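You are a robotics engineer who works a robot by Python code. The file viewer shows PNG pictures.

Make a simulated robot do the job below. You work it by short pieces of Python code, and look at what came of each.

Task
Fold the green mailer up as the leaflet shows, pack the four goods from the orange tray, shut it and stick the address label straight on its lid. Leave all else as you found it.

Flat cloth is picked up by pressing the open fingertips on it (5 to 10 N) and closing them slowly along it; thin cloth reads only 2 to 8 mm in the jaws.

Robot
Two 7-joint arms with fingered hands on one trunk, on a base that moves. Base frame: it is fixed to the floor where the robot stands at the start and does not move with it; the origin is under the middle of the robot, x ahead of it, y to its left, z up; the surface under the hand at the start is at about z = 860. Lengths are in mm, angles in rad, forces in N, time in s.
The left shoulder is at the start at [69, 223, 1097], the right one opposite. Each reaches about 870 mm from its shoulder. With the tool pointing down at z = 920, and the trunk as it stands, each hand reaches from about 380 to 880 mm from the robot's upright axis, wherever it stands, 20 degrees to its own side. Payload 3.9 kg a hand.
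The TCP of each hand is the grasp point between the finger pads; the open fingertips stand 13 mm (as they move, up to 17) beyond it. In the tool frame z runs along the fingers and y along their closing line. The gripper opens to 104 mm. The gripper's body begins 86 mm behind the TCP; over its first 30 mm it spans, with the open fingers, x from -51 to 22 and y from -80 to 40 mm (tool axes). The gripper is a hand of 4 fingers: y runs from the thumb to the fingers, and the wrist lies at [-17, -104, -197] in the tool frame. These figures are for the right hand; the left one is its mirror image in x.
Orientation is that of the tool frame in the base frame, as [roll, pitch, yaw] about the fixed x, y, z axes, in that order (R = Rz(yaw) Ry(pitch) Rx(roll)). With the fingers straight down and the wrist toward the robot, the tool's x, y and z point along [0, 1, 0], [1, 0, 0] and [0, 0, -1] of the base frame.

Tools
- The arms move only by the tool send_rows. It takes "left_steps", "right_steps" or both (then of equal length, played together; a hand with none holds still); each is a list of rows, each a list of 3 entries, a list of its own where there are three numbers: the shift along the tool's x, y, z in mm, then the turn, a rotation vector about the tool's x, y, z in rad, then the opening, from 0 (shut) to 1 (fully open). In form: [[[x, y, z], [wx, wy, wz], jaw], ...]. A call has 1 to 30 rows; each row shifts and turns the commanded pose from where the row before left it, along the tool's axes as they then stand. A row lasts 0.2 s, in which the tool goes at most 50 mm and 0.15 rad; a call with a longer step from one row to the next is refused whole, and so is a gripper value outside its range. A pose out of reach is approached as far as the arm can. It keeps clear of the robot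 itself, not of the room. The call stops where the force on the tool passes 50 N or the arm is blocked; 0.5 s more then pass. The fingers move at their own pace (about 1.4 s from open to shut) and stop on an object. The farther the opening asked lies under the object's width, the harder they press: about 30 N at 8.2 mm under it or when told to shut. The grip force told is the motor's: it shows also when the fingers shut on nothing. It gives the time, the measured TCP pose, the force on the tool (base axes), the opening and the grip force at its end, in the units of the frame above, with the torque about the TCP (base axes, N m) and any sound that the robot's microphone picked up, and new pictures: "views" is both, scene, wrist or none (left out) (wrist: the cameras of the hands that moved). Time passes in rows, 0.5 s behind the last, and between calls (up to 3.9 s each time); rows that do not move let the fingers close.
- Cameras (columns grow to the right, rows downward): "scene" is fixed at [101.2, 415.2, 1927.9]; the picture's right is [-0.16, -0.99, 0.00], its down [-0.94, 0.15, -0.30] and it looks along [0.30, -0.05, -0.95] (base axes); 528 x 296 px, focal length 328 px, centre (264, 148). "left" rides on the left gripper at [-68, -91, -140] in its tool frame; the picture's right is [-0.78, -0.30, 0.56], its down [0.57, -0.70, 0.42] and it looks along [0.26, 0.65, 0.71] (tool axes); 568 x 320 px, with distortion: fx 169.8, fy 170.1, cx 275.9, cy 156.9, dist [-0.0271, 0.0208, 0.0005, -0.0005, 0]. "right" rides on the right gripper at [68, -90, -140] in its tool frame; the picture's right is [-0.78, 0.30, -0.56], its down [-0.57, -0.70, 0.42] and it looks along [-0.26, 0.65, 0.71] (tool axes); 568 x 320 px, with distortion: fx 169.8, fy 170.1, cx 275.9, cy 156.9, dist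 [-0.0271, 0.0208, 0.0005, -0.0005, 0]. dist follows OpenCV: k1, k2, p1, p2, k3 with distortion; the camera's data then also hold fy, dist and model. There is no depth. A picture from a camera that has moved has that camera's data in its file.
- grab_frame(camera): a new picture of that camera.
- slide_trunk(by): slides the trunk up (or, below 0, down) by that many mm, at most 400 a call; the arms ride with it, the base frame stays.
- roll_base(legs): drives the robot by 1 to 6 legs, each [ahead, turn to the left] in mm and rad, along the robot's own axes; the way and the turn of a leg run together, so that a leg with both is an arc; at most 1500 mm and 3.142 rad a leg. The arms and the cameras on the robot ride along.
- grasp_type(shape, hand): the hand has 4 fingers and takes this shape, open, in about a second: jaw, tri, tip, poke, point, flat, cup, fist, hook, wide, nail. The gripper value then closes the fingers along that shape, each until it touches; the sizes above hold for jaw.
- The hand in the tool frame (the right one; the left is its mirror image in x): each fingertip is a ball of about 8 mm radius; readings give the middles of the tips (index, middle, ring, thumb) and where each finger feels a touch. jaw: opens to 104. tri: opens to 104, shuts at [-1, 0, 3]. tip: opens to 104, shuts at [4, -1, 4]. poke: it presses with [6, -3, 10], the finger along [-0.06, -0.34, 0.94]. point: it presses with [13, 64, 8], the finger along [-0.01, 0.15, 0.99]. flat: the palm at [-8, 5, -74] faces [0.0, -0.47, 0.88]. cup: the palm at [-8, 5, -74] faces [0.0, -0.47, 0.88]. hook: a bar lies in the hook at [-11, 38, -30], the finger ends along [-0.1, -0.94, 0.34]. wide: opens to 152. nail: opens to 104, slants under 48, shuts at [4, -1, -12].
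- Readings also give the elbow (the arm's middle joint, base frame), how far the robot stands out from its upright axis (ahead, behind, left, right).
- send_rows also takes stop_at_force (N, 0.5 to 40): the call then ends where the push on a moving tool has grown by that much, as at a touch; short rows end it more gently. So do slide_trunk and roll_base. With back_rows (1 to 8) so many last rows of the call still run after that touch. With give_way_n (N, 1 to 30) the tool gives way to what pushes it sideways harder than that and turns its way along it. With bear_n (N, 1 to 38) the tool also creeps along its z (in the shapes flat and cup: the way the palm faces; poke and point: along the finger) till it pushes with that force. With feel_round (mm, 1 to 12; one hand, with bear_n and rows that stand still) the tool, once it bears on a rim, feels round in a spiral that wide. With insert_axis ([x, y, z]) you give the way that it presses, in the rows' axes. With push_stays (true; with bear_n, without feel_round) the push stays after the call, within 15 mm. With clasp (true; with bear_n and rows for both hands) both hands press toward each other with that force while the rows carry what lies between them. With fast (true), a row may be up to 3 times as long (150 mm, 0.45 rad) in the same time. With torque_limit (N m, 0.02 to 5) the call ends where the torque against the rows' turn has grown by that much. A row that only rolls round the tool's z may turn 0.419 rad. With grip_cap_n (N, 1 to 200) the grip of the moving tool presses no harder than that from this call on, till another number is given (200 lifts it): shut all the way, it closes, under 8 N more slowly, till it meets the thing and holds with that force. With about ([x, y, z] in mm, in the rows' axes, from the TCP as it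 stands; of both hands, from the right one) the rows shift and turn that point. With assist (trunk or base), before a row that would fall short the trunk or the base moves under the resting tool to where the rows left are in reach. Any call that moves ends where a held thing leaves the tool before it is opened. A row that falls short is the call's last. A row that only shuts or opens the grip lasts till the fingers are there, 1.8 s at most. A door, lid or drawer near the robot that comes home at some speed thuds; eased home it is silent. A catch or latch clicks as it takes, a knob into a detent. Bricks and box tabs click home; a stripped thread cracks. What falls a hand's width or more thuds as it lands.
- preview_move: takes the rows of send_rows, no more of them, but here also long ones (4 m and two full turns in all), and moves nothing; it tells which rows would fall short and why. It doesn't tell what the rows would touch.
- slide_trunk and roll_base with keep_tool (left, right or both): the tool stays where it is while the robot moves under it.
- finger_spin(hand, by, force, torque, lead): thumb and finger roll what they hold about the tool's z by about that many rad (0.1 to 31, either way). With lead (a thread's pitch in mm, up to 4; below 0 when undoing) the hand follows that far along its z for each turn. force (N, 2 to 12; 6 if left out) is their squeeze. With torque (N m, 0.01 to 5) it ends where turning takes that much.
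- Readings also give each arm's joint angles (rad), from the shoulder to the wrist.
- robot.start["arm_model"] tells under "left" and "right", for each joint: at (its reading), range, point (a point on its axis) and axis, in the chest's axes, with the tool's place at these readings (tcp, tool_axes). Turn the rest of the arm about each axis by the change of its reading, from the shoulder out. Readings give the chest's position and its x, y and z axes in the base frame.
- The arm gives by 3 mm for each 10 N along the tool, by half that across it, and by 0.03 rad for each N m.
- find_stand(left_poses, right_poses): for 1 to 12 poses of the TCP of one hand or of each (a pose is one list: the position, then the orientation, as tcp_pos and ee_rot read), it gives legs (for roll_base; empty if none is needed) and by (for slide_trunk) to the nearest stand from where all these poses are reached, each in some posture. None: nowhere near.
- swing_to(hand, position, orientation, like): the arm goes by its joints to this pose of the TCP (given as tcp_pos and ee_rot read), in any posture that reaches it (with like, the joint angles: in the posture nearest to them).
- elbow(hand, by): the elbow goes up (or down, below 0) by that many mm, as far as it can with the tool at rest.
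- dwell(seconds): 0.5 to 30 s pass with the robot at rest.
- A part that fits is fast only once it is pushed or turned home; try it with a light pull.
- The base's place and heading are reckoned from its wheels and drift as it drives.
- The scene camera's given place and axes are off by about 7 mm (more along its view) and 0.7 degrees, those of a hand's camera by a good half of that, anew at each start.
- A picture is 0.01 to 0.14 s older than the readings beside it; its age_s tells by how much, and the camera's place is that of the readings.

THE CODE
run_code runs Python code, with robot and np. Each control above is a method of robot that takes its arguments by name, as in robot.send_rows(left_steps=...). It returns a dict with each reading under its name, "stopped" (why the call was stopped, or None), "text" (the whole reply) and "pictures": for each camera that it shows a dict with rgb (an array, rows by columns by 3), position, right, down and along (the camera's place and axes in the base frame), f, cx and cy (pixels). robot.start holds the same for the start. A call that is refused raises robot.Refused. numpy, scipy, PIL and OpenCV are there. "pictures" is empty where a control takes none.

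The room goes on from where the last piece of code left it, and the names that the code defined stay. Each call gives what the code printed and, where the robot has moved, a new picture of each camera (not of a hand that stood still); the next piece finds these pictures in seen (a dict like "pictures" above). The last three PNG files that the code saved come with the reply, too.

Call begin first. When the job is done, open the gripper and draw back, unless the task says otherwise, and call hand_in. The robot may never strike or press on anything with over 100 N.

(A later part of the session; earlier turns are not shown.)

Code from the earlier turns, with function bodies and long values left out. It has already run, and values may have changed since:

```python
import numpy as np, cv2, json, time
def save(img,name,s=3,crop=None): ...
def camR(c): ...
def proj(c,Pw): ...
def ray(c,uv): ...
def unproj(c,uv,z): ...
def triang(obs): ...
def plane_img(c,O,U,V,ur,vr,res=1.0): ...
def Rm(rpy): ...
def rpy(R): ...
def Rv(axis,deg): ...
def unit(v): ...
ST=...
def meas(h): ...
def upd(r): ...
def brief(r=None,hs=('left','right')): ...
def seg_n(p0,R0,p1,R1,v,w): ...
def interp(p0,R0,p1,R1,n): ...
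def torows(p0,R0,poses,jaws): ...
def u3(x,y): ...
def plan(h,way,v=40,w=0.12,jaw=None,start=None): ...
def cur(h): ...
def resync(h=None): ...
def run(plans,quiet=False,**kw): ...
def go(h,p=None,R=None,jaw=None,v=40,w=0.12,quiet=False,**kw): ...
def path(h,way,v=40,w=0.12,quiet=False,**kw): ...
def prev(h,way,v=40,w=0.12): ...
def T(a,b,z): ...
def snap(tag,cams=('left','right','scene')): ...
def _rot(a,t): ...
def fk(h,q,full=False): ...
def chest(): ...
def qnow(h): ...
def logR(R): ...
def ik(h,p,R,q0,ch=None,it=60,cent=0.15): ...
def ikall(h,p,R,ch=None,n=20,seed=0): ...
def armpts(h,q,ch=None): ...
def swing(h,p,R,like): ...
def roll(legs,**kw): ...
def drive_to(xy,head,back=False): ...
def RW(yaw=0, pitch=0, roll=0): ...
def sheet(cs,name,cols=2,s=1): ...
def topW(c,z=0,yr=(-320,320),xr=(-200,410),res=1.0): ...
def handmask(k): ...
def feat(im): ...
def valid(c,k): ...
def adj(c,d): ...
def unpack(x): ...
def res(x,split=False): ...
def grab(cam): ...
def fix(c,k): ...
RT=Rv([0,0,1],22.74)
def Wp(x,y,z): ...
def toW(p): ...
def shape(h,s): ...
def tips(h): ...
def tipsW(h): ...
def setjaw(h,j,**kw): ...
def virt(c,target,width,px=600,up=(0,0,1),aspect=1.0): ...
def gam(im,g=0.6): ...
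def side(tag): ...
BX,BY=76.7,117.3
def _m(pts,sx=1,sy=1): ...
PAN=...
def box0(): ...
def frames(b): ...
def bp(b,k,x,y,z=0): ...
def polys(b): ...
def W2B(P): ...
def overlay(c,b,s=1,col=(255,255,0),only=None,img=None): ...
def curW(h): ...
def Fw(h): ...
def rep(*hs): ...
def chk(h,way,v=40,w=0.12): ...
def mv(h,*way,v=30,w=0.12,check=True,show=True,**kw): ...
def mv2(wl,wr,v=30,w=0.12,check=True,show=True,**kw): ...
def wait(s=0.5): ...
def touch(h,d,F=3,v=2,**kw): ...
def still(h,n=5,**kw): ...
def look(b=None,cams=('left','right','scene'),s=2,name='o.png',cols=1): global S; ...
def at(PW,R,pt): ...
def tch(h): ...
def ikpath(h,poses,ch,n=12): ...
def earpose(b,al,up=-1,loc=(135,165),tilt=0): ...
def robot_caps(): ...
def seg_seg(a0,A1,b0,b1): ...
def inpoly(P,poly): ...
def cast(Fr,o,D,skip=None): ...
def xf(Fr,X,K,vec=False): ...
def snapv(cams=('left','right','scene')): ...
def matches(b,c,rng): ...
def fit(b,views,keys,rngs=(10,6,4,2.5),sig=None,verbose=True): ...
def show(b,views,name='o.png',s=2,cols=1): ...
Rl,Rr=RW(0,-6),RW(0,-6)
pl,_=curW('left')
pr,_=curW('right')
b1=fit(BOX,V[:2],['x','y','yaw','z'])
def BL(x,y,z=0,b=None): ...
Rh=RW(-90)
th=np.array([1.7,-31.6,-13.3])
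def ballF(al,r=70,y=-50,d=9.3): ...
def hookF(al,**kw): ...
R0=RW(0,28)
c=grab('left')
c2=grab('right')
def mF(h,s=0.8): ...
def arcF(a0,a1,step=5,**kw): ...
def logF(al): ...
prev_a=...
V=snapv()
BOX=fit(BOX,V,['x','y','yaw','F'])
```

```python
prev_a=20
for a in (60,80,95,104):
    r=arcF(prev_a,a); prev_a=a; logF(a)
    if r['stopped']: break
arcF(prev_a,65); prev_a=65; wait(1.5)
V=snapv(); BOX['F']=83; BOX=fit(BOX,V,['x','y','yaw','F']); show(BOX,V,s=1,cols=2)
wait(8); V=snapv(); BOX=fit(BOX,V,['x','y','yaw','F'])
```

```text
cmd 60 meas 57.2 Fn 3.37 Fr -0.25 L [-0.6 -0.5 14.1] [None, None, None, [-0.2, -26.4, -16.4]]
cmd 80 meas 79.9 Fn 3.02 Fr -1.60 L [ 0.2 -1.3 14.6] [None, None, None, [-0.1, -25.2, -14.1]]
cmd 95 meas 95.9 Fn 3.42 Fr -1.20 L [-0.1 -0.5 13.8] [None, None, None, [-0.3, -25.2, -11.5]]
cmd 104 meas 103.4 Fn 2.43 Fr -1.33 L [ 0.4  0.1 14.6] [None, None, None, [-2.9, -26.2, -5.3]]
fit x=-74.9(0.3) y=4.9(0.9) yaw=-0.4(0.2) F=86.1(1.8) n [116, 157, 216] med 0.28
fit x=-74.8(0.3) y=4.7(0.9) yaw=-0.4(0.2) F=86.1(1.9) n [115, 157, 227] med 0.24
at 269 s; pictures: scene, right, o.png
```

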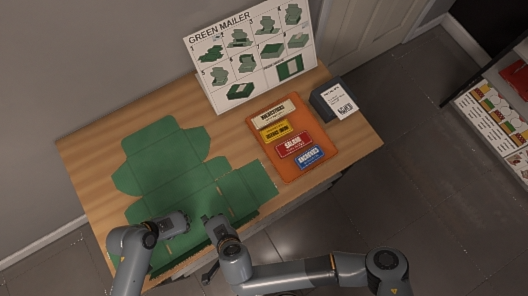

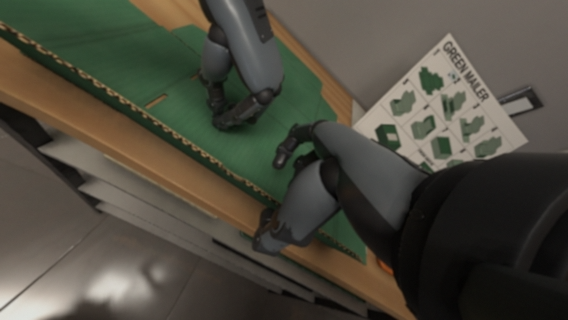

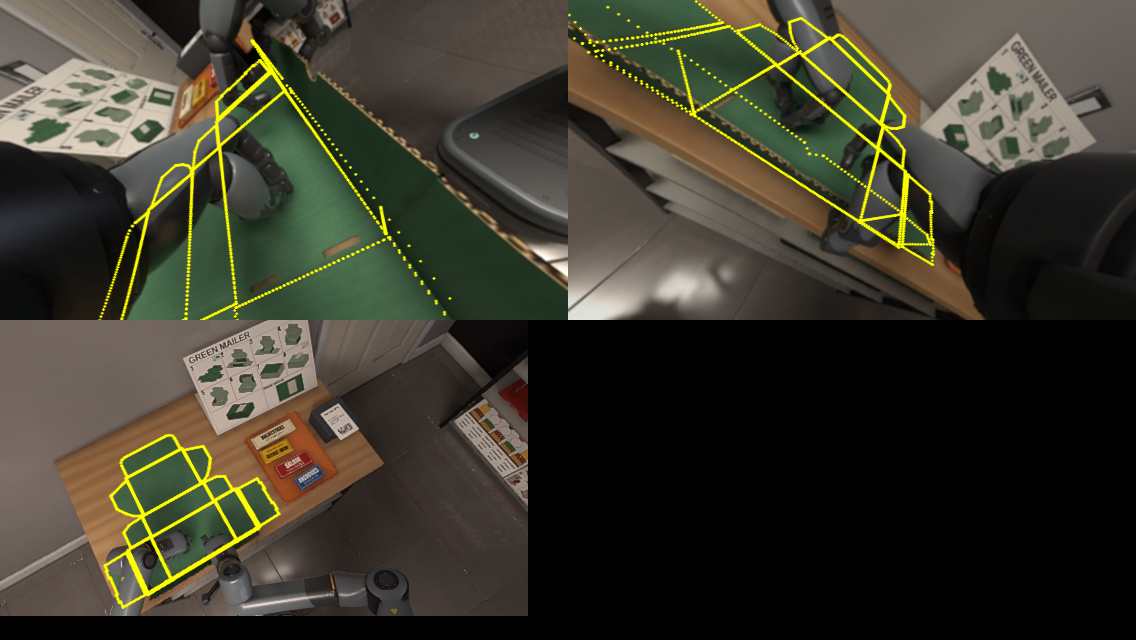

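```python
print(tch('right'),Fw('right'))
arcF(prev_a,48); prev_a=48; wait(1.0); print(tch('right'),Fw('right'))
V=snapv()
for f0 in (55,62,70):
    BOX['F']=f0; b=fit(BOX,V,['x','y','yaw','F'],sig=dict(x=1,y=1,yaw=.5))
BOX=b; show(BOX,V[:2],s=1,cols=2)
```

```text
None [-0.068  0.354  1.1  ]
None [-0.476  0.416  0.1  ]
fit x=-74.3(0.5) y=4.8(0.9) yaw=-0.5(0.2) F=55.5(0.6) n [89, 184, 294] med 0.35
fit x=-74.6(0.5) y=4.5(0.9) yaw=-0.4(0.2) F=63.3(0.6) n [122, 150, 342] med 0.33
fit x=-74.6(0.5) y=4.4(0.9) yaw=-0.4(0.2) F=63.4(0.6) n [122, 149, 342] med 0.33
at 271 s; pictures: scene, right, o.png
```

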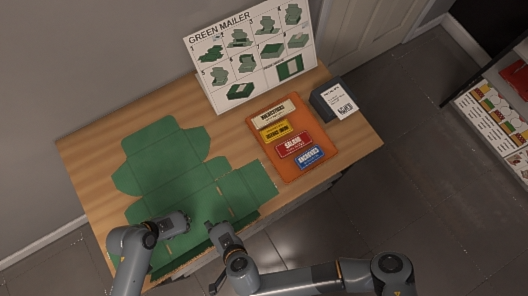

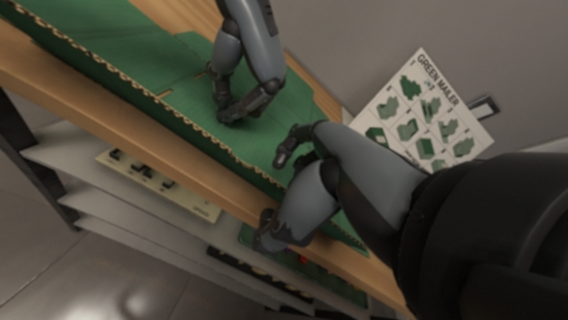

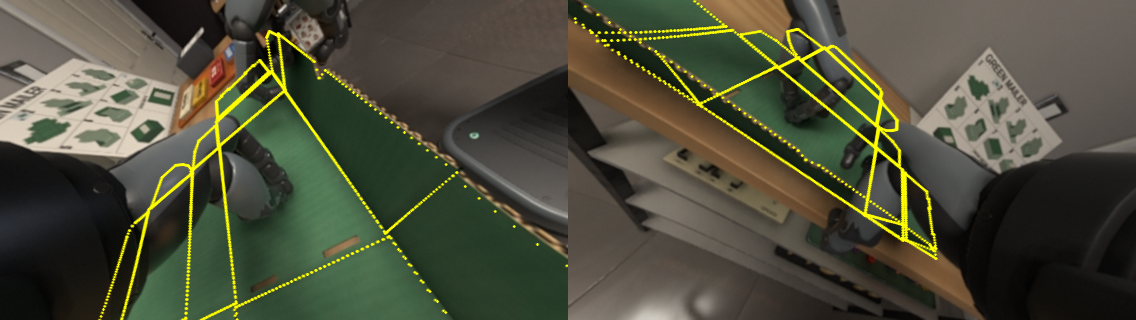

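```python
def hold(h,xy,R,F=15,z0=24,via=None):
    way=(via or [])+[(BL(xy[0],xy[1],z0),R)]
    mv(h,*way,v=20,show=False)
    r=run({h:plan(h,[(Wp(*BL(xy[0],xy[1],z0-18)),R)],1.5)},quiet=True,stop_at_force=3)
    still(h,5,bear_n=F,push_stays=True)
def lift(h,dz=30,v=10):
    resync(h); p,R=curW(h); return mv(h,(p+[0,0,dz],R),v=v,show=False,check=False)
lift('left',12); hold('left',(36,50),RW(-90))
for a in (80,110,125,135):
    r=arcF(prev_a,a); prev_a=a; logF(a)
    if r['stopped']: break
arcF(prev_a,66); prev_a=66; wait(1.0); print(tch('right'),Fw('right'))
V=snapv()
for f0 in (74,82,90):
    BOX['F']=f0; b=fit(BOX,V,['x','y','yaw','F'],sig=dict(x=1,y=1,yaw=.5))
BOX['F']=82; BOX=fit(BOX,V,['x','y','yaw','F'],sig=dict(x=1,y=1,yaw=.5)); show(BOX,V[:2],s=1,cols=2)
```

```text
!! left off by 10.3 mm 0.009 rad [-3.5  2.8 -9.3]
left W [-44.4  54.6  14.6] F [2.3 1.  7.1] M [-0.03  0.05  0.  ] op 0.2 g 30.3 q [ 1.12  0.18 -0.78  0.39  1.6  -1.14 -1.42]
  >> left hand out of reach, approached as far as the arm can: row 1 (row 1: the arm is stretched; short by 0.0 mm and 0.0 rad)
cmd 80 meas 79.6 Fn 0.67 Fr -0.80 L [ 0.2 -0.5  5.5] [None, None, None, [0.1, -24.7, -14.0]]
cmd 110 meas 109.7 Fn 2.64 Fr 1.17 L [ 1.7 -0.7  5.5] [None, None, None, [-3.5, -25.4, -5.4]]
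cmd 125 meas 125.3 Fn 3.07 Fr -0.44 L [ 1.5 -0.5  5.2] [None, None, None, [-4.7, -26.6, -3.9]]
cmd 135 meas 135.3 Fn 4.03 Fr 0.92 L [ 0.8 -0.3  4.2] [None, None, None, [-4.9, -25.9, -4.8]]
None [ 0.437 -0.509  1.   ]
fit x=-69.6(0.3) y=3.1(0.9) yaw=2.0(0.2) F=77.4(0.4) n [127, 157, 319] med 0.21
fit x=-69.6(0.3) y=3.1(0.9) yaw=2.0(0.2) F=77.4(0.4) n [127, 158, 320] med 0.21
fit x=-69.6(0.3) y=3.1(0.9) yaw=2.0(0.2) F=77.4(0.4) n [127, 157, 319] med 0.21
fit x=-69.6(0.3) y=3.1(0.9) yaw=2.0(0.2) F=77.4(0.4) n [127, 158, 320] med 0.21
at 290 s; pictures: scene, right, left, o.png
```

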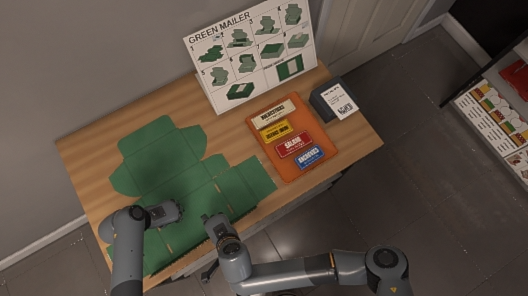

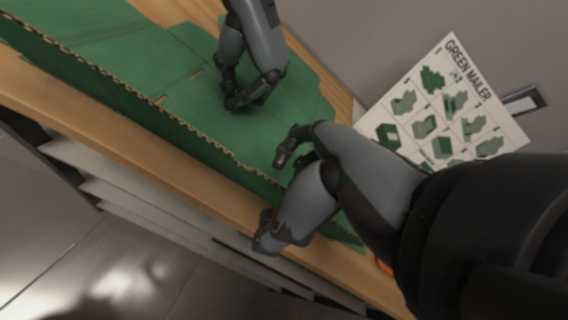

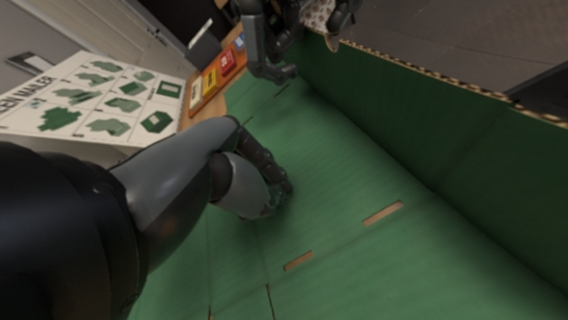

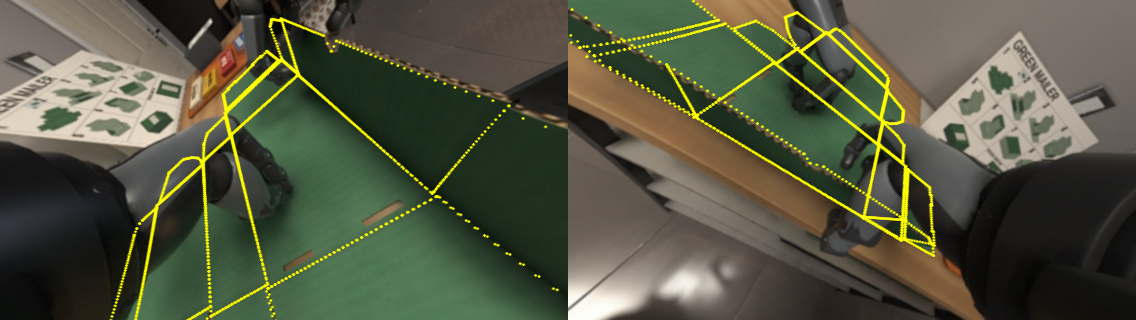

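```python
lift('left',25)
r=upd(robot.slide_trunk(by=-110,keep_tool='both')); resync(); wait(); rep(); print(toW(chest()[0]))
hold('left',(36,50),RW(-90))
for a in (110,135,146):
    r=arcF(prev_a,a); prev_a=a; logF(a)
    if r['stopped']: break
arcF(prev_a,72); prev_a=72; wait(1.0); print(tch('right'),Fw('right'))
V=snapv()
BOX['F']=85; BOX=fit(BOX,V,['x','y','yaw','F'],sig=dict(x=3,y=3,yaw=1)); show(BOX,V[:2],s=1,cols=2)
```

```text
left W [-46.3  54.6  36.9] F [ 0.4 -0.1  0.6] M [0.02 0.01 0.01] op 0.2 g 30.4 q [ 1.04  0.49 -0.75  1.08  1.54 -1.29 -0.98]
right W [-155.9  -48.7   47.6] F [0.  0.1 0.5] M [-0.01  0.03  0.  ] op 46.7 g 0.1 q [ 0.81  0.78 -1.09  2.01  0.45 -1.4   1.28]
[-713.118   28.636  343.5  ]
left W [-35.3  51.6  15.3] F [ 1.1  1.1 15. ] M [-0.01  0.11  0.02] op 0.2 g 30.0 q [ 1.08  0.41 -0.76  0.91  1.53 -1.27 -1.08]
cmd 110 meas 110.2 Fn 0.88 Fr 0.21 L [ 3.   0.7 14.3] [None, None, None, [-4.6, -26.2, -4.7]]
cmd 135 meas 132.0 Fn 4.94 Fr -0.84 L [ 2.3 -0.8 15.1] [None, None, None, [-4.2, -26.1, -5.7]]
cmd 146 meas 140.1 Fn 13.33 Fr -0.98 L [ 3.9  1.  14.8] [None, None, None, [-1.0, -27.0, -5.1]]
[None, [-11.5, 17.1, -21.1], None, None] [ 0.797 -1.202  4.   ]
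fit x=-68.6(0.5) y=3.5(1.1) yaw=3.3(0.2) F=81.8(1.1) n [112, 155, 316] med 0.35
at 309 s; pictures: scene, right, left, o.png
```

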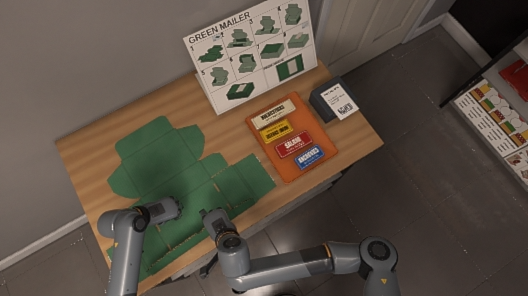

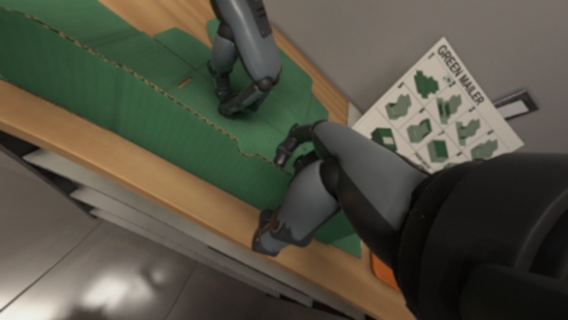

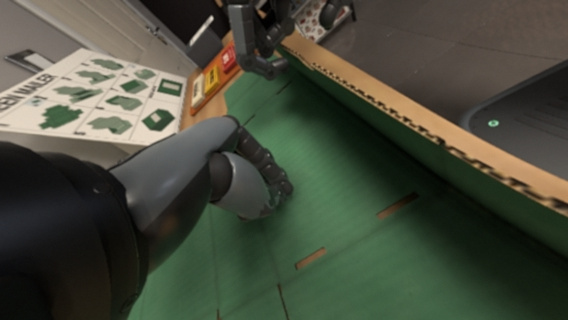

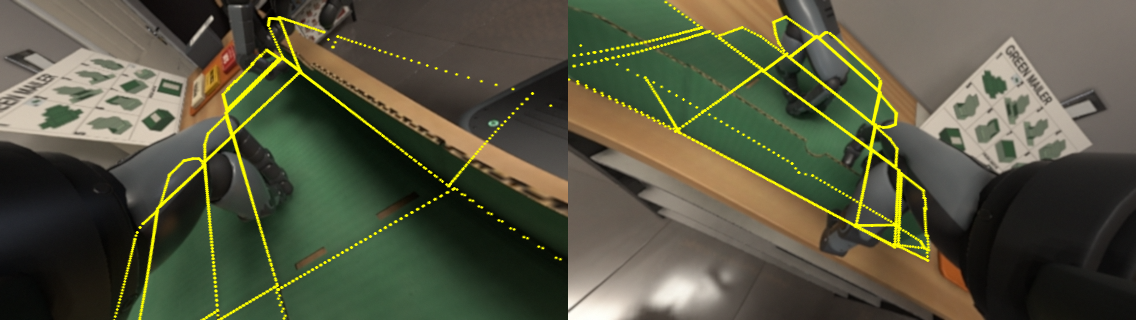

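```python
p,R=curW('right'); mv('right',(p+[0,0,20],R),(p+[-5,0,50],R),v=6); wait(1.5)
V=snapv()
for f0 in (80,88,96,104):
    BOX['F']=f0; b=fit(BOX,V,['x','y','yaw','F'],sig=dict(x=3,y=3,yaw=1))
BOX['F']=88; BOX=fit(BOX,V,['x','y','yaw','F'],sig=dict(x=3,y=3,yaw=1)); show(BOX,V[:2],s=1,cols=2)
```

```text
right W [-148.3  -52.9   99.7] F [-0.1 -0.5 -0.9] M [-0.03  0.   -0.01] op 46.3 g 0.0 q [ 0.87  0.8  -1.    2.05  0.56 -1.47  1.24]
fit x=-68.8(0.4) y=3.9(0.6) yaw=3.4(0.1) F=81.9(1.0) n [156, 191, 313] med 0.29
fit x=-68.8(0.5) y=4.0(0.6) yaw=3.4(0.1) F=102.9(0.4) n [182, 211, 329] med 0.32
fit x=-68.8(0.4) y=4.0(0.6) yaw=3.4(0.1) F=102.9(0.4) n [182, 210, 329] med 0.32
fit x=-68.8(0.4) y=4.0(0.6) yaw=3.4(0.1) F=102.9(0.4) n [182, 210, 329] med 0.32
fit x=-68.8(0.5) y=4.0(0.6) yaw=3.4(0.1) F=102.9(0.4) n [182, 211, 329] med 0.32
at 314 s; pictures: scene, right, o.png
```

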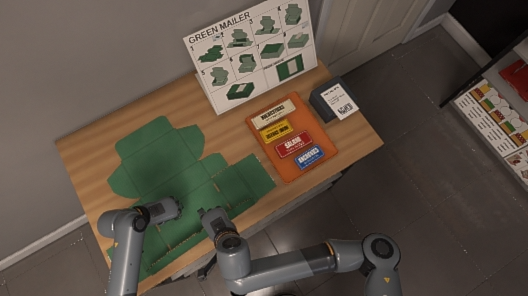

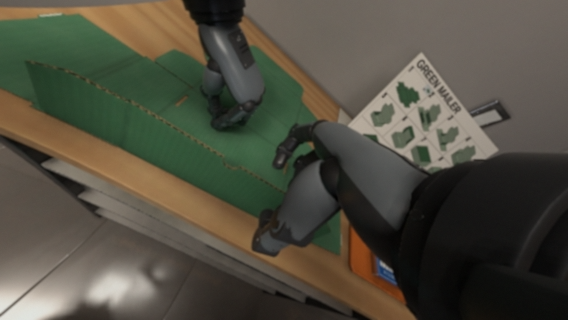

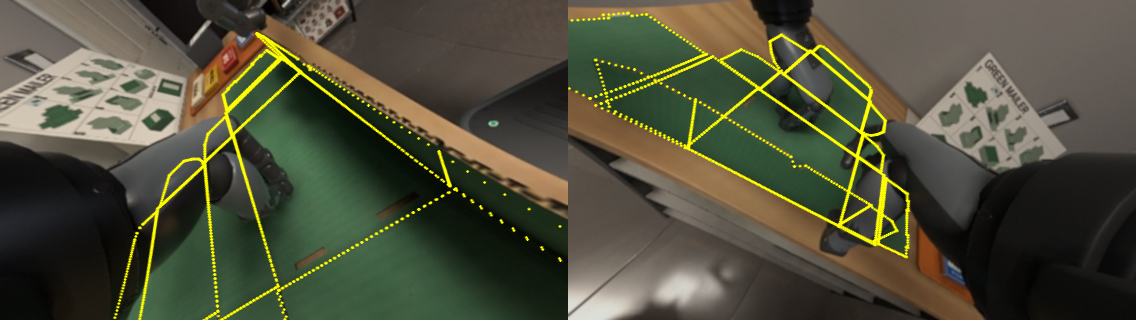

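```python
mv('right',(BL(-95,-55,125),RW(3.4)),show=False)
shape('right','jaw')
def measF(f0,keys=('F',),cams=('left','right','scene')):
    global BOX,V
    wait(0.6); V=snapv(cams); b=dict(BOX); b['F']=f0
    BOX=fit(b,V,['x','y','yaw']+list(keys),sig=dict(x=2,y=2,yaw=1)); return BOX['F']
Rr=RW(BOX['yaw'])
mv('right',(BL(-98,-55,110),Rr),(BL(-98,-55,66),Rr),v=10,show=False); measF(102)
for xx,g in ((-138,78),):
    mv('right',(BL(xx,-55,66),Rr),v=4); measF(g)
    mv('right',(BL(-100,-55,66),Rr),v=4); measF(92)
show(BOX,V[:2],s=1,cols=2)
```

```text
fit x=-68.8(0.5) y=3.3(1.0) yaw=3.4(0.2) F=102.8(0.5) n [140, 199, 324] med 0.35
right W [-199.9  -61.    64.8] F [ 0.6 -0.2 -0.5] M [ 0.04  0.01 -0.01] op 94.4 g 0.1 q [ 0.74  0.88 -1.06  2.21  0.45 -1.44  1.27]
  >> right_touch: [[12.5, 48.4, -12.0], -, -, -]
fit x=-68.6(0.5) y=4.2(0.9) yaw=3.2(0.2) F=78.7(0.7) n [177, 219, 278] med 0.46
right W [-162.9  -57.8   66.9] F [ 1.4 -0.  -0.8] M [-0.    0.02  0.  ] op 95.8 g 0.1 q [ 0.8   0.83 -1.04  2.08  0.49 -1.4   1.22]
fit x=-69.4(0.4) y=2.8(1.1) yaw=3.6(0.2) F=91.5(0.4) n [159, 189, 309] med 0.31
at 326 s; pictures: scene, right, o.png
```

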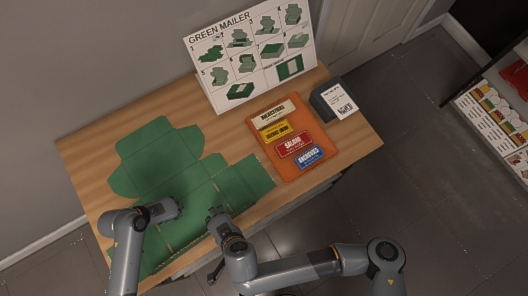

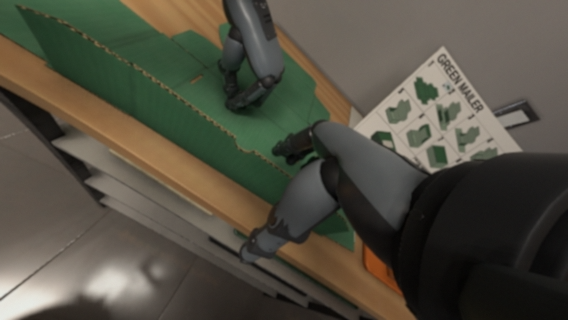

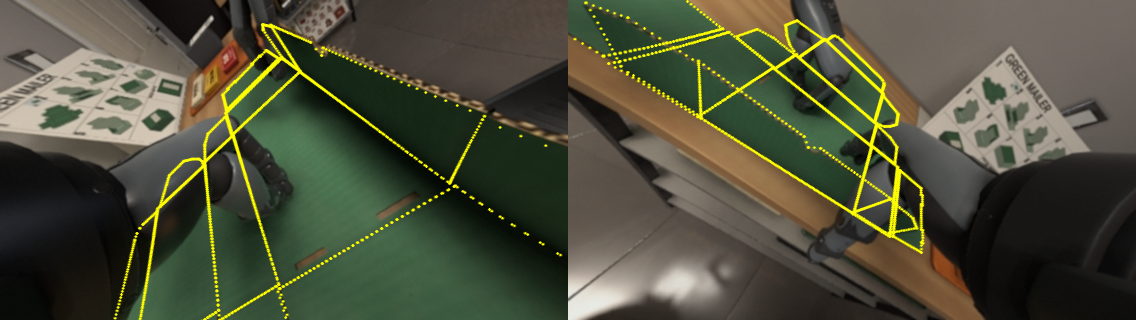

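```python
mv('right',(BL(-141.5,-55,66),Rr),v=4,show=False); measF(76)
mv('right',(BL(-100,-55,66),Rr),v=4,show=False); measF(89)
mv('right',(BL(-100,-55,130),Rr),((-60,-200,220),RW(20)),show=False)
lift('left',110,20)
mv('left',((-60,200,220),RW(-20)),show=False)
wait(2); measF(89,('F','z','eFL','eFR')); show(BOX,V[:2],s=2,cols=1)
```

```text
fit x=-69.1(0.5) y=3.2(0.9) yaw=3.4(0.2) F=76.6(0.6) n [178, 200, 327] med 0.31
fit x=-66.0(0.3) y=3.7(0.9) yaw=3.6(0.1) F=85.6(0.4) n [125, 190, 259] med 0.33
!! left off by 10.8 mm 0.007 rad [ -0.6   0.8 -10.8]
fit x=-68.6(0.2) y=1.3(0.6) yaw=3.7(0.1) F=92.0(0.5) z=1.1(0.6) eFL=-2.3(1.1) eFR=1.5(0.9) n [410, 274, 254] med 0.36
at 347 s; pictures: scene, right, left, o.png
```

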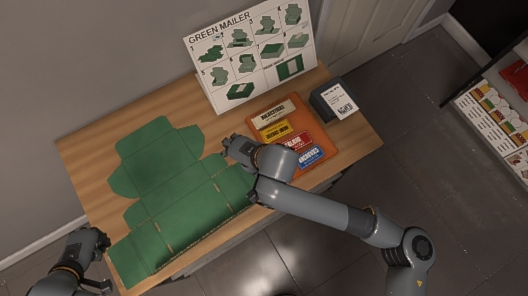

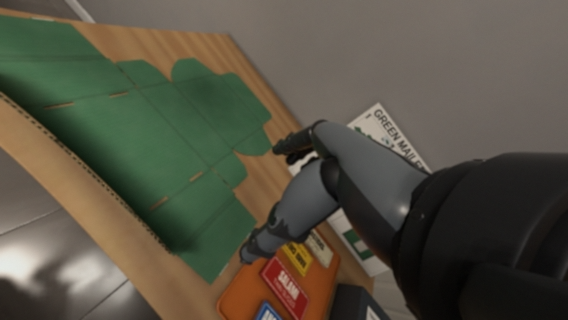

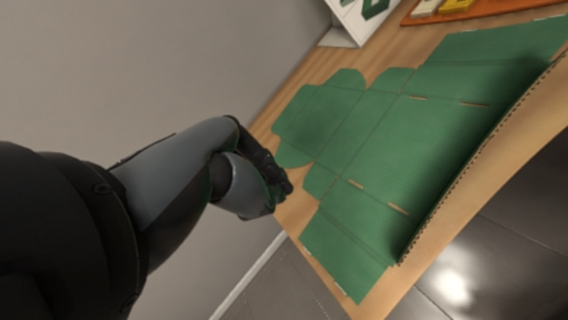

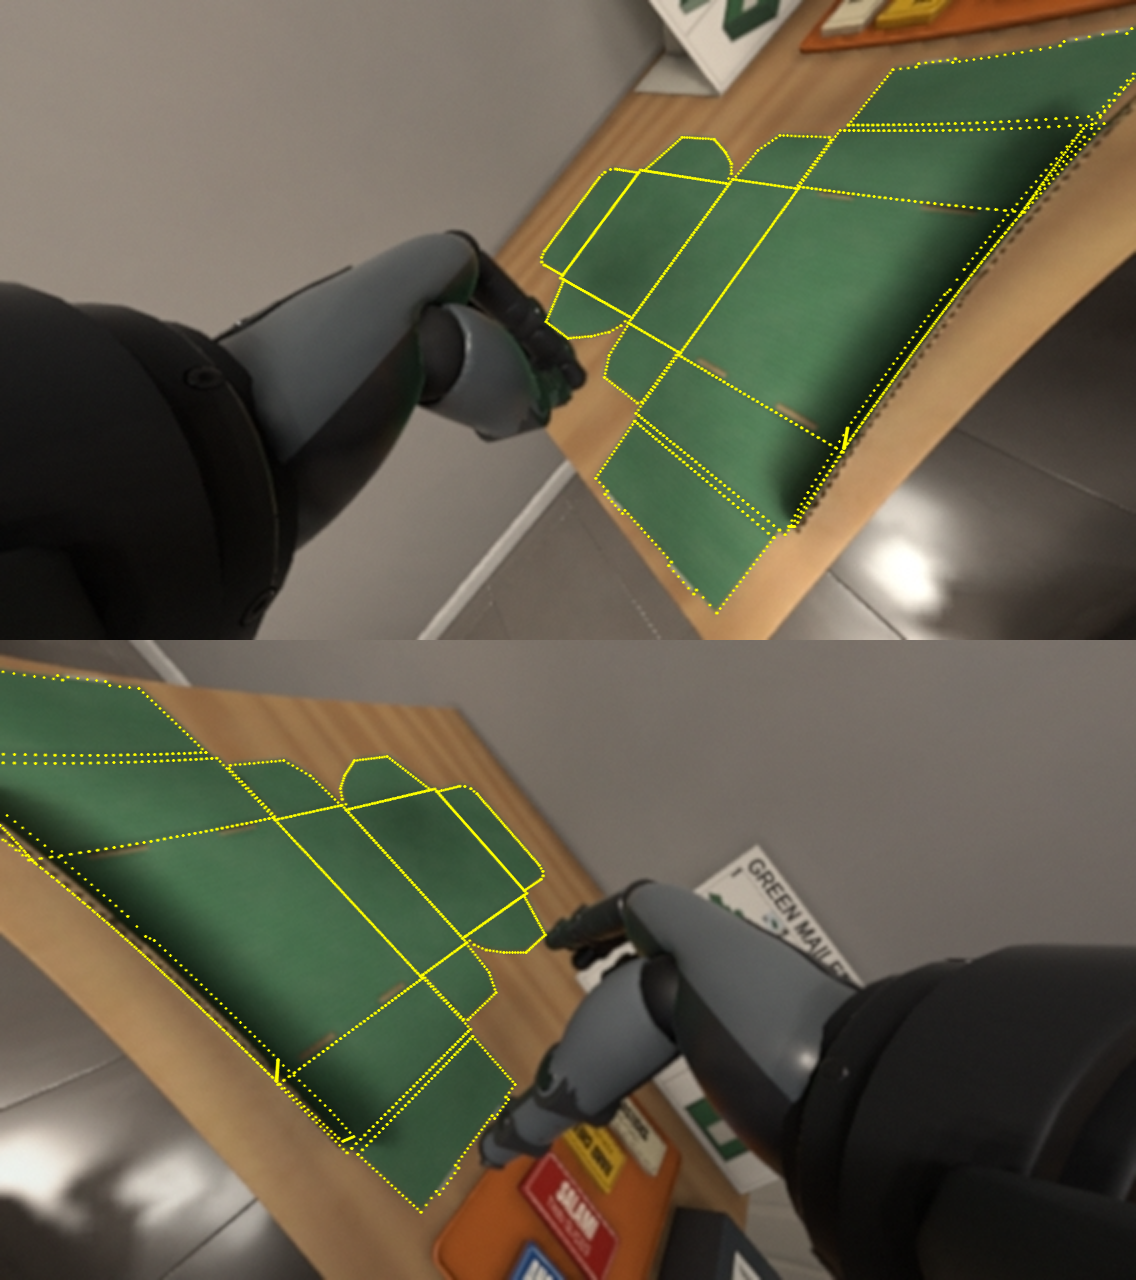

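```python
h8 = r'''
def gauge(views,b,k,a0,a1,rad=None,along=None,sc=4,sl=2):
    """unwraps the cylinder swept by panel k's free edge: rows = angle, cols = place along hinge"""
    par,hp,o,poly=PAN[k]; poly=np.array(poly); o=np.array(o,float); t=np.array([-o[1],o[0]]); hp=np.array(hp,float)
    rr=(poly-hp)@o; rad=rad or rr.max(); tt=(poly-hp)@t
    lo,hi=along or (tt.min()-8,tt.max()+8)
    R,T_=frames(b)[par]; A,L=np.meshgrid(np.radians(np.arange(a0,a1,1/sc)),np.arange(lo,hi,1/sl),indexing='ij')
    X=np.r_[hp,0]+L[...,None]*np.r_[t,0]+rad*(np.cos(A)[...,None]*np.r_[o,0]+np.sin(A)[...,None]*np.array([0,0,1.]))
    out=[]
    for c in views:
        m=np.nan_to_num(proj(c,W2B(X@R.T+T_)),nan=-100).astype(np.float32)
        im=gam(cv2.remap(c['rgb'],m[...,0],m[...,1],cv2.INTER_CUBIC),0.65).copy()
        for a in range(int(np.ceil(a0/5)*5),int(a1),5):
            v=int((a-a0)*sc); cv2.line(im,(0,v),(10,v),(255,255,0)); cv2.line(im,(im.shape[1]-10,v),(im.shape[1],v),(255,255,0)); cv2.line(im,(im.shape[1]//2-3,v),(im.shape[1]//2+3,v),(255,255,0))
            if a%10==0: cv2.putText(im,str(a),(12,v+4),0,0.4,(255,255,0))
        cv2.putText(im,k+' '+c['name'],(50,12),0,0.45,(255,255,255)); out.append(im)
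    return out
def sync(*hs):
    wait(0.6)
    for h in hs or ('left','right'):
        c=ST['cmd'].get(h); p,R=meas(h)
        if c is not None and (np.linalg.norm(c[0]-p)>2.0 or np.linalg.norm(logR(c[1].T@R))>0.015): ST['cmd'][h]=None
def lift(h,dz=30,v=10):
    resync(h); p,R=curW(h); r=mv(h,(p+[0,0,dz],R),v=v,show=False,check=False); wait(0.5); resync(h); return r
def mF(h,s=0.8):
    wait(s); return Fw(h)
'''
open('/workdir/h8.py','w').write(h8); exec(h8)
BOX.update(eFL=0,eFR=0,z=0.7)
sheet(gauge(V,BOX,'F',70,105,sc=6),'o.png',1)
```

```text
at 347 s; pictures: o.png
```

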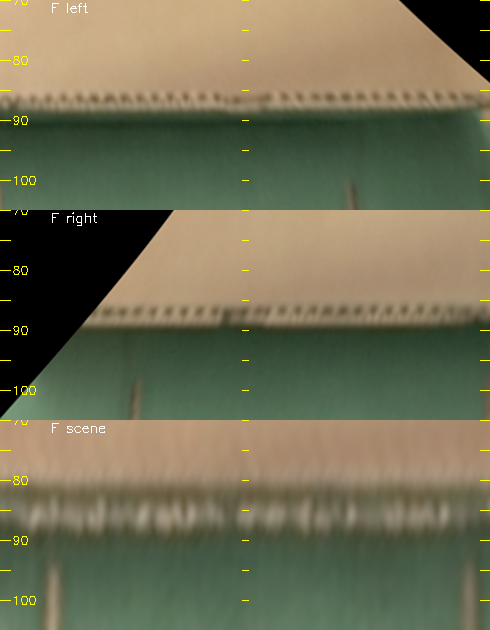

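```python
h9 = r'''
_MCP=[(11,33.5,-77),(-11,35,-79),(-31,31,-82)]; _CMC=(6,-27,-96)
_curl=[[(-11,35,-27),(-11,5,-28),(-11,-4,-46)],[(-31,30,-32),(-30,2,-35),(-30,-7,-54)]]
HS={'jaw1':[[(12,51,-30),(12,58,-11),(12,60,3)],[(-11,69,-36),(-11,67,-12),(-11,60,3.4)],[(-34,58,-38),(-35,62,-16),(-35,60,0)],[(3,-43,-46),(1,-53,-17),(0.7,-60,1)]],
 'jaw.6':[[(11,42,-28),(10,42,-10),(10,39,4.5)],[(-11,60,-31),(-11,52,-9),(-10.5,40,4)],[(-33,50,-35),(-33,46,-14),(-32.5,38,0)],[(3,-37,-45),(1,-37,-16),(0,-40,3.5)]],
 'jaw0':[[(9,21,-28),(8,13,-10),(7.2,6,4)],[(-11,39,-25),(-11,20,-8),(-11,5,3)],[(-31,29,-29),(-31,15,-12),(-30.6,5,1)],[(3,-26,-44.5),(0,-12,-17),(-1,-6,1.6)]],
 'nail':[[(10,65,-36),(10,50,-14),(9.7,31,-12)]]+_curl+[[(3,-45,-50),(2,-51,-19),(1.7,-31.6,-13.3)]],
 'point':[[(12,60,-34),(12.5,64,-12),(12.8,64,1)]]+_curl+[[(12,-12,-43),(17,12,-23),(18,31,-26)]],
 'poke':[[(8,12,-30),(7,0,-14),(6,-9,-1)]]+_curl+[[(10,-38,-46),(15,-16,-22),(16.5,-1,-34)]],
 'flat':[[(14,74,-42),(16,86,-31),(17,94,-21)],[(-11,78,-42),(-11,93,-29),(-11.4,104,-17)],[(-35,73,-44),(-37,86,-32),(-38,95,-21)],[(30,15,-70),(38,38,-56),(45,54,-46)]]}
def hcaps(h,sh):
    F=HS[sh]; C=[]
    for i,nm in enumerate(('idx','mid','rng')):
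        C+=[(nm+'1',_MCP[i],F[i][0],9.5),(nm+'2',F[i][0],F[i][1],9),(nm+'3',F[i][1],F[i][2],8.3),('palm%d'%i,(_MCP[i][0]*.8-3,-50,-120),_MCP[i],14)]
    C+=[('th1',_CMC,F[3][0],13.5),('th2',F[3][0],F[3][1],9.5),('th3',F[3][1],F[3][2],8.3),('flange',(-17,-72,-155),(-17,-104,-197),42),('cam',(68,-90,-140),(76,-108,-160),22),('camarm',(60,-100,-155),(10,-85,-160),10)]
    sx=np.array([1 if h=='right' else -1,1,1.])
    nm=[];P=[];r=[]
    for n,a,b,rr in C:
        a=np.array(a)*sx;b=np.array(b)*sx;k=max(2,int(np.linalg.norm(b-a)/4)+1)
        P+=list(np.linspace(a,b,k)); nm+=[n]*k; r+=[rr]*k
    return np.array(nm),np.array(P),np.array(r)
def pdist(Q,poly):
    poly=np.asarray(poly,float); a=poly; e=np.roll(poly,-1,0)-a
    t=np.clip(((Q[:,None,:2]-a)*e).sum(-1)/(e*e).sum(-1),0,1); d=np.linalg.norm(Q[:,None,:2]-(a+t[...,None]*e),axis=-1).min(1)
    d[inpoly(Q[:,:2],poly)]=0
    return np.hypot(d,Q[:,2])
def hpts(h,sh,pose):
    nm,P,r=hcaps(h,sh); return nm,pose[0]+P@(RT.T@pose[1]).T,r
def boxd(X,lo,hi):
    d=np.maximum(np.maximum(np.array(lo)-X,X-np.array(hi)),0); return np.linalg.norm(d,axis=1)
def clear(h,sh,pose,b,thr=8,other=None):
    nm,X,r=hpts(h,sh,pose); out={}
    for k,(R,t) in frames(b).items():
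        d=pdist((X-t)@R,PAN[k][3])-r-1.5; i=d.argmin()
        if d[i]<thr: out[k]=(round(float(d[i]),1),str(nm[i]))
    d=boxd(X,(-189,-720,-800),(407,297,-1))-r; i=d.argmin()
    if d[i]<thr: out['table']=(round(float(d[i]),1),str(nm[i]))
    if other is not None:
        n2,X2,r2=hpts(*other); d=np.linalg.norm(X[:,None]-X2[None],axis=-1)-r[:,None]-r2[None]; i,j=np.unravel_index(d.argmin(),d.shape)
        if d[i,j]<thr+15: out['hand']=(round(float(d[i,j]),1),str(nm[i]),str(n2[j]))
    return out
def frameR(zdir,ydir):
    z=unit(zdir); y=unit(np.asarray(ydir,float)-z*(z@ydir)); return np.c_[np.cross(y,z),y,z]
'''
open('/workdir/h9.py','w').write(h9); exec(h9)
BOX['F']=87.3
def lidpose(b,al,mode,loc=(235,140),tilt=6,rollf=1.0):
    bb=dict(b); bb['B']=al; R,t=frames(bb)['B']; P=R@np.array([loc[0],loc[1],-10.5])+t
    bb['B']=al*rollf; R2,_=frames(bb)['B']
    d=np.array([0,-np.cos(np.radians(tilt)),np.sin(np.radians(tilt))])
    if mode=='point':
        Rt=frameR(d,[0,0,1]); pt=np.array([-12.8,64,1])
    if mode=='flatup':
        Rt=frameR(d,[0,0,-1])@frameR([0,0.79,0.61],[0,0.61,-0.79]).T; pt=np.array([11,104,-17])
    if mode=='flatdn':
        Rt=frameR(d,[0,0,1])@frameR([0,0.79,0.61],[0,0.61,-0.79]).T; pt=np.array([11,104,-17])
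    return at(P,RT@R2@Rt,pt)
cp,cR=chest(); print(toW(cp),qnow('left'))
for psi,bx,by in ((90,-72,2),(60,-70,50)):
    b=dict(BOX); b.update(x=bx,y=by,yaw=psi)
    for mode,rf in (('point',0.6),('flatup',1.0),('flatdn',0.8)):
        o=ikpath('left',[lidpose(b,a,mode,rollf=rf) for a in range(0,121,20)],(cp,cR),8)
        print(psi,mode,[(round(float(m),2),a.round(1).tolist(),e.round(1).tolist()) for m,a,e in o[:2]])
```

```text
[-712.342   28.419  340.   ] [ 0.904  1.028 -0.579  1.848  1.079 -1.368  0.531]
90 point [(0.39, [-0.1, -0.0, -0.1, 1.0, 0.1, 1.5, -0.1], [-0.3, 0.4, -0.5, 2.1, -0.6, 0.2, -0.6]), (0.3, [-0.1, 0.3, -0.6, 1.1, 0.6, 1.5, -0.4], [-0.3, 0.5, -0.6, 2.2, -0.1, 0.1, -1.0])]
90 flatup [(0.11, [-0.0, 1.0, -1.1, 1.7, -1.8, -1.4, -0.7], [1.6, 0.5, -2.3, 2.3, -0.2, -1.8, -2.8]), (0.03, [-0.4, 0.8, -0.8, 2.1, 1.2, 1.1, 2.2], [-0.6, -0.0, -0.9, 2.1, -1.1, -0.5, 1.7])]
90 flatdn [(0.2, [-0.3, 0.9, -0.8, 1.8, -1.5, -0.9, 2.3], [-0.1, 0.3, -1.0, 2.1, -1.4, -1.3, -0.3]), (0.0, [-0.7, -0.2, -0.2, 1.9, -0.3, 0.2, 0.1], [-0.3, 0.2, -0.9, 2.1, -1.6, -1.1, -0.3])]
60 point []
60 flatup [(0.29, [0.6, 1.2, -1.4, 1.1, -1.9, -1.4, 0.3], [0.6, 1.7, -1.3, 2.2, -1.9, -0.4, -2.1])]
60 flatdn [(0.32, [-0.0, 0.3, 0.3, 1.2, -1.2, 0.9, 1.3], [-0.5, 0.5, -0.1, 2.2, -1.6, 0.1, 0.3]), (0.32, [-0.1, 0.5, 0.0, 1.2, -0.8, 0.7, 1.1], [-0.4, 0.7, -0.2, 2.2, -1.6, -0.1, 0.5])]
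at 347 s; pictures: none, as the robot has not moved
```

```python
def wallpose(b,y=8,z=52,x=None): return (BL(-BX-z*np.cos(np.radians(b['F'])) if x is None else x,y,z,b),RW(b['yaw']))
def carry(b0,b1,n,fn):
    out=[]
    for f in np.linspace(0,1,n+1)[1:]:
        b=dict(b0)
        for k in ('x','y','yaw'): b[k]=b0[k]+(b1[k]-b0[k])*f
        out.append(fn(b))
    return out
mv('left',((-100,330,260),RW(-10)),show=False)
p,R=wallpose(BOX); print(clear('right','jaw1',(p,R),BOX))
tgt=dict(BOX); tgt.update(x=-78,y=10,yaw=90)
chk('right',[(Wp(*a),b) for a,b in [(p+[0,0,80],R),(p,R)]+carry(BOX,tgt,8,wallpose)])
mv('right',(p+[0,0,80],R),show=False); sync('right'); mv('right',(p,R),v=12)
setjaw('right',0,grip_cap_n=14); rep('right'); print(tipsW('right'))
V=snapv(); b=fit(BOX,V,['x','y','yaw','F']); show(b,V,s=1,cols=2)
```

```text
{}
right W [-147.7    2.9   52.8] F [ 0.3 -0.3 -0.6] M [0.02 0.02 0.02] op 97.2 g 0.0 q [ 0.91  0.66 -1.15  1.93  0.47 -1.4   1.29]
right W [-147.8    3.2   53.2] F [ 0.6 -0.2  0.3] M [-0.   -0.03  0.01] op 0.1 g 13.5 q [ 0.91  0.66 -1.15  1.93  0.47 -1.4   1.29]
  >> right_touch: [[8.3, -1.0, 4.1], [-11.5, -1.1, 3.4], [-29.4, -0.6, 1.5], [0.8, -4.1, 2.1]]
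[[-143.419   10.507   49.297]
 [-141.371   -7.102   50.797]
 [-140.625  -26.392   52.197]
 [-157.707    3.148   50.306]]
fit x=-69.7(0.4) y=2.3(0.7) yaw=3.5(0.1) F=92.4(0.9) n [278, 237, 352] med 0.48
at 359 s; pictures: scene, right, left, o.png
```

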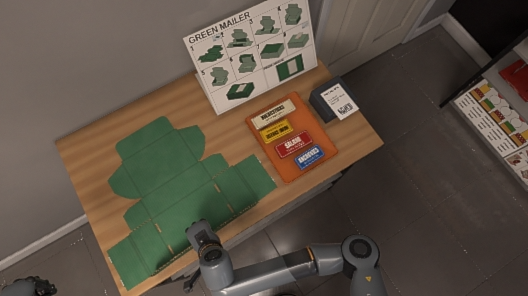

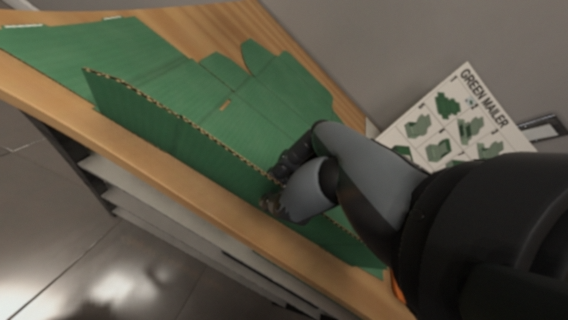

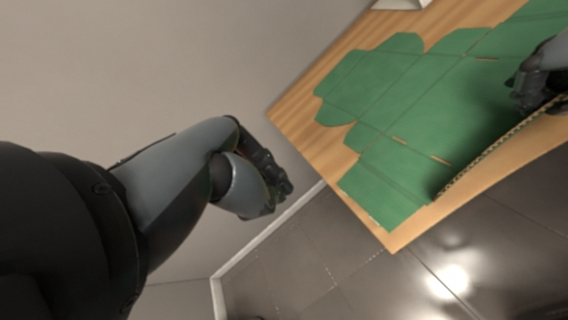

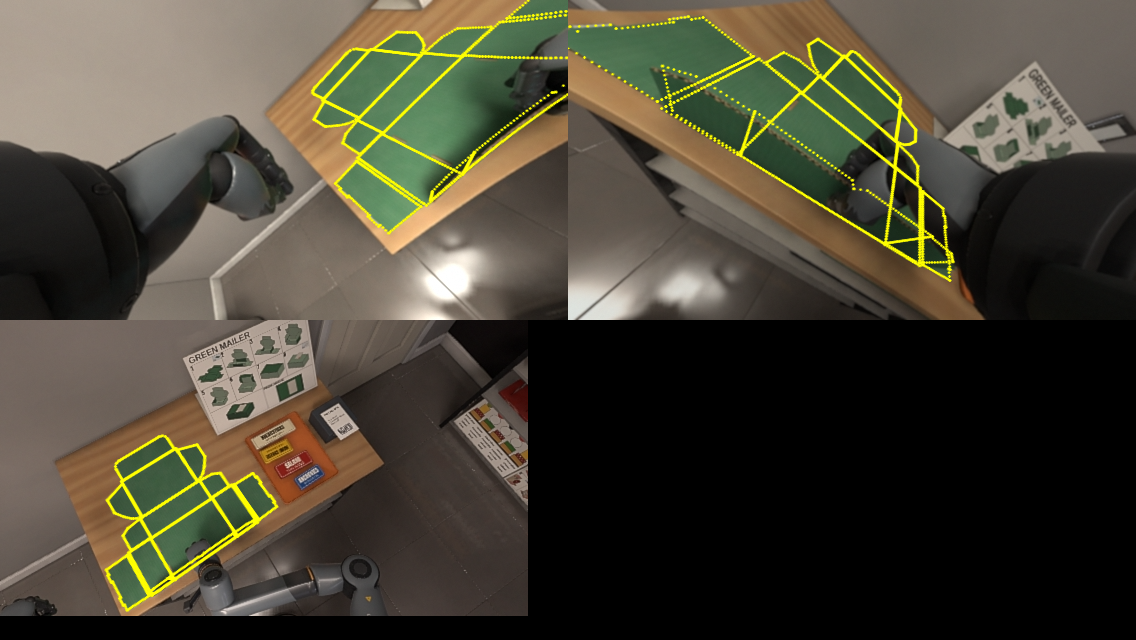

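```python
way=carry(BOX,tgt,10,wallpose)
mv('right',*way[:5],v=8,w=0.04)
b=dict(BOX); b.update(x=(BOX['x']+tgt['x'])/2,y=(BOX['y']+tgt['y'])/2,yaw=(BOX['yaw']+tgt['yaw'])/2)
wait(); V=snapv(); b=fit(b,V,['x','y','yaw','F'],rngs=(20,12,8,4,2.5)); show(b,V,s=1,cols=2)
```

```text
right W [-132.1  -45.8   52.2] F [0.3 0.2 2.4] M [ 0.01 -0.02 -0.13] op 0.1 g 14.2 q [ 0.96  0.94 -1.11  1.91  1.06 -0.88  0.34]
  >> right_touch: [[8.8, 0.9, 4.2], -, -, [-0.7, -4.1, 3.3]]
fit x=-68.7(0.5) y=-12.9(0.6) yaw=33.3(0.1) F=90.3(0.8) n [309, 267, 370] med 0.39
at 365 s; pictures: scene, right, o.png
```

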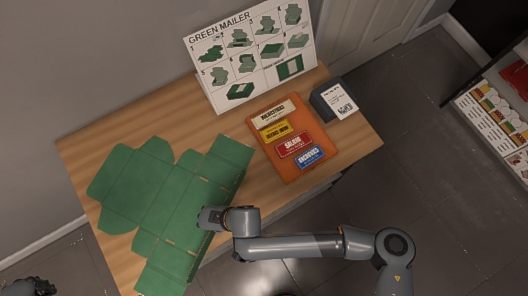

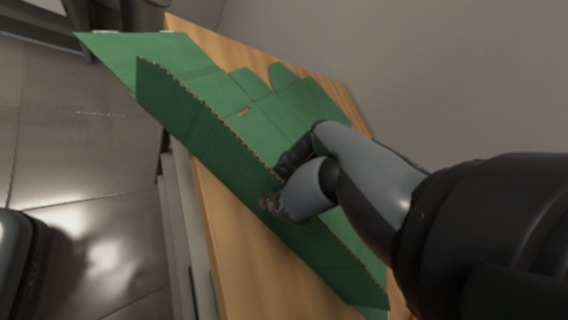

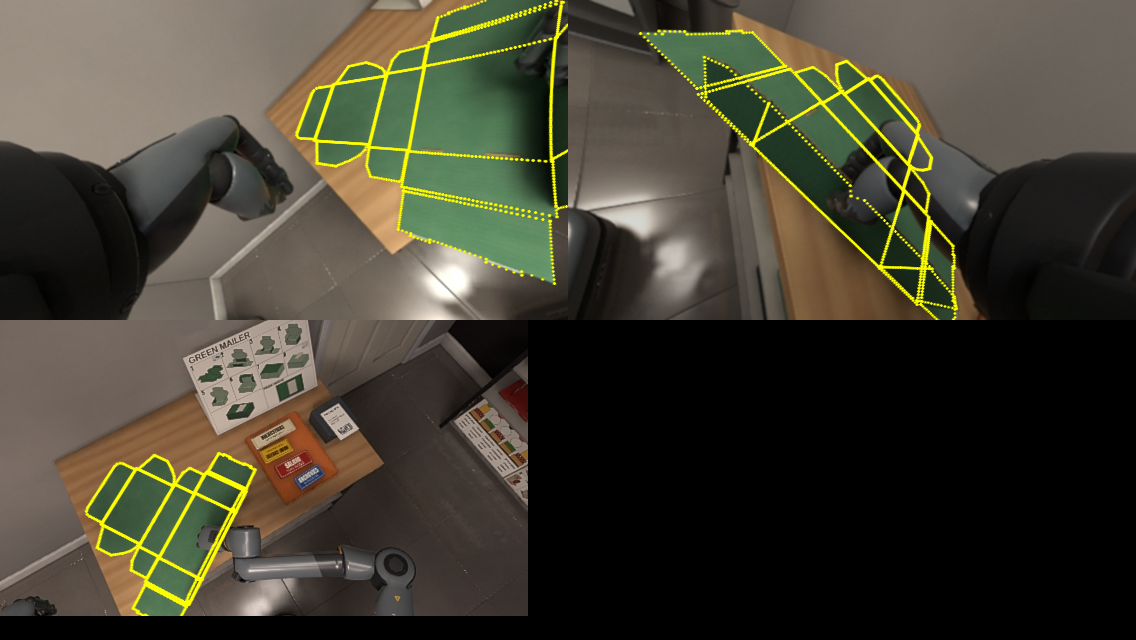

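```python
def lagpose(b,lag):
    p,R=wallpose(b); return p,RW(b['yaw']+lag)
BOX=b; BOX['F']=87.3
way=carry(BOX,tgt,8,lambda b:lagpose(b,13))
mv('right',*way,v=8,w=0.04)
mv('right',lagpose(tgt,2),v=8,w=0.04)
wait(); V=snapv(); b=fit(tgt,V,['x','y','yaw','F'],rngs=(20,12,8,4,2.5)); show(b,V,s=1,cols=2)
```

```text
right W [-83.8 -68.5  52.8] F [ 0.9 -0.3 -0.2] M [-0.01  0.04 -0.07] op 0.1 g 14.0 q [ 1.17  0.62 -0.97  1.12  1.87 -1.36 -1.24]
  >> right_touch: [[7.7, 1.5, 4.1], [-10.4, -2.7, 1.8], -, [-2.0, -5.0, 4.1]]
right W [-85.7 -70.5  52.7] F [ 1.7 -0.1  0.4] M [-0.02 -0.11  0.08] op 0.1 g 14.0 q [ 1.12  0.7  -0.98  1.27  1.81 -1.23 -1.02]
  >> right_touch: [[6.6, -2.0, 3.5], [-10.8, -1.9, 1.3], [-29.3, -3.2, -0.1], [-1.2, -5.1, 4.4]]
fit x=-78.9(0.7) y=2.1(0.3) yaw=90.1(0.1) F=90.0(0.7) n [299, 256, 212] med 0.42
at 373 s; pictures: scene, right, o.png
```

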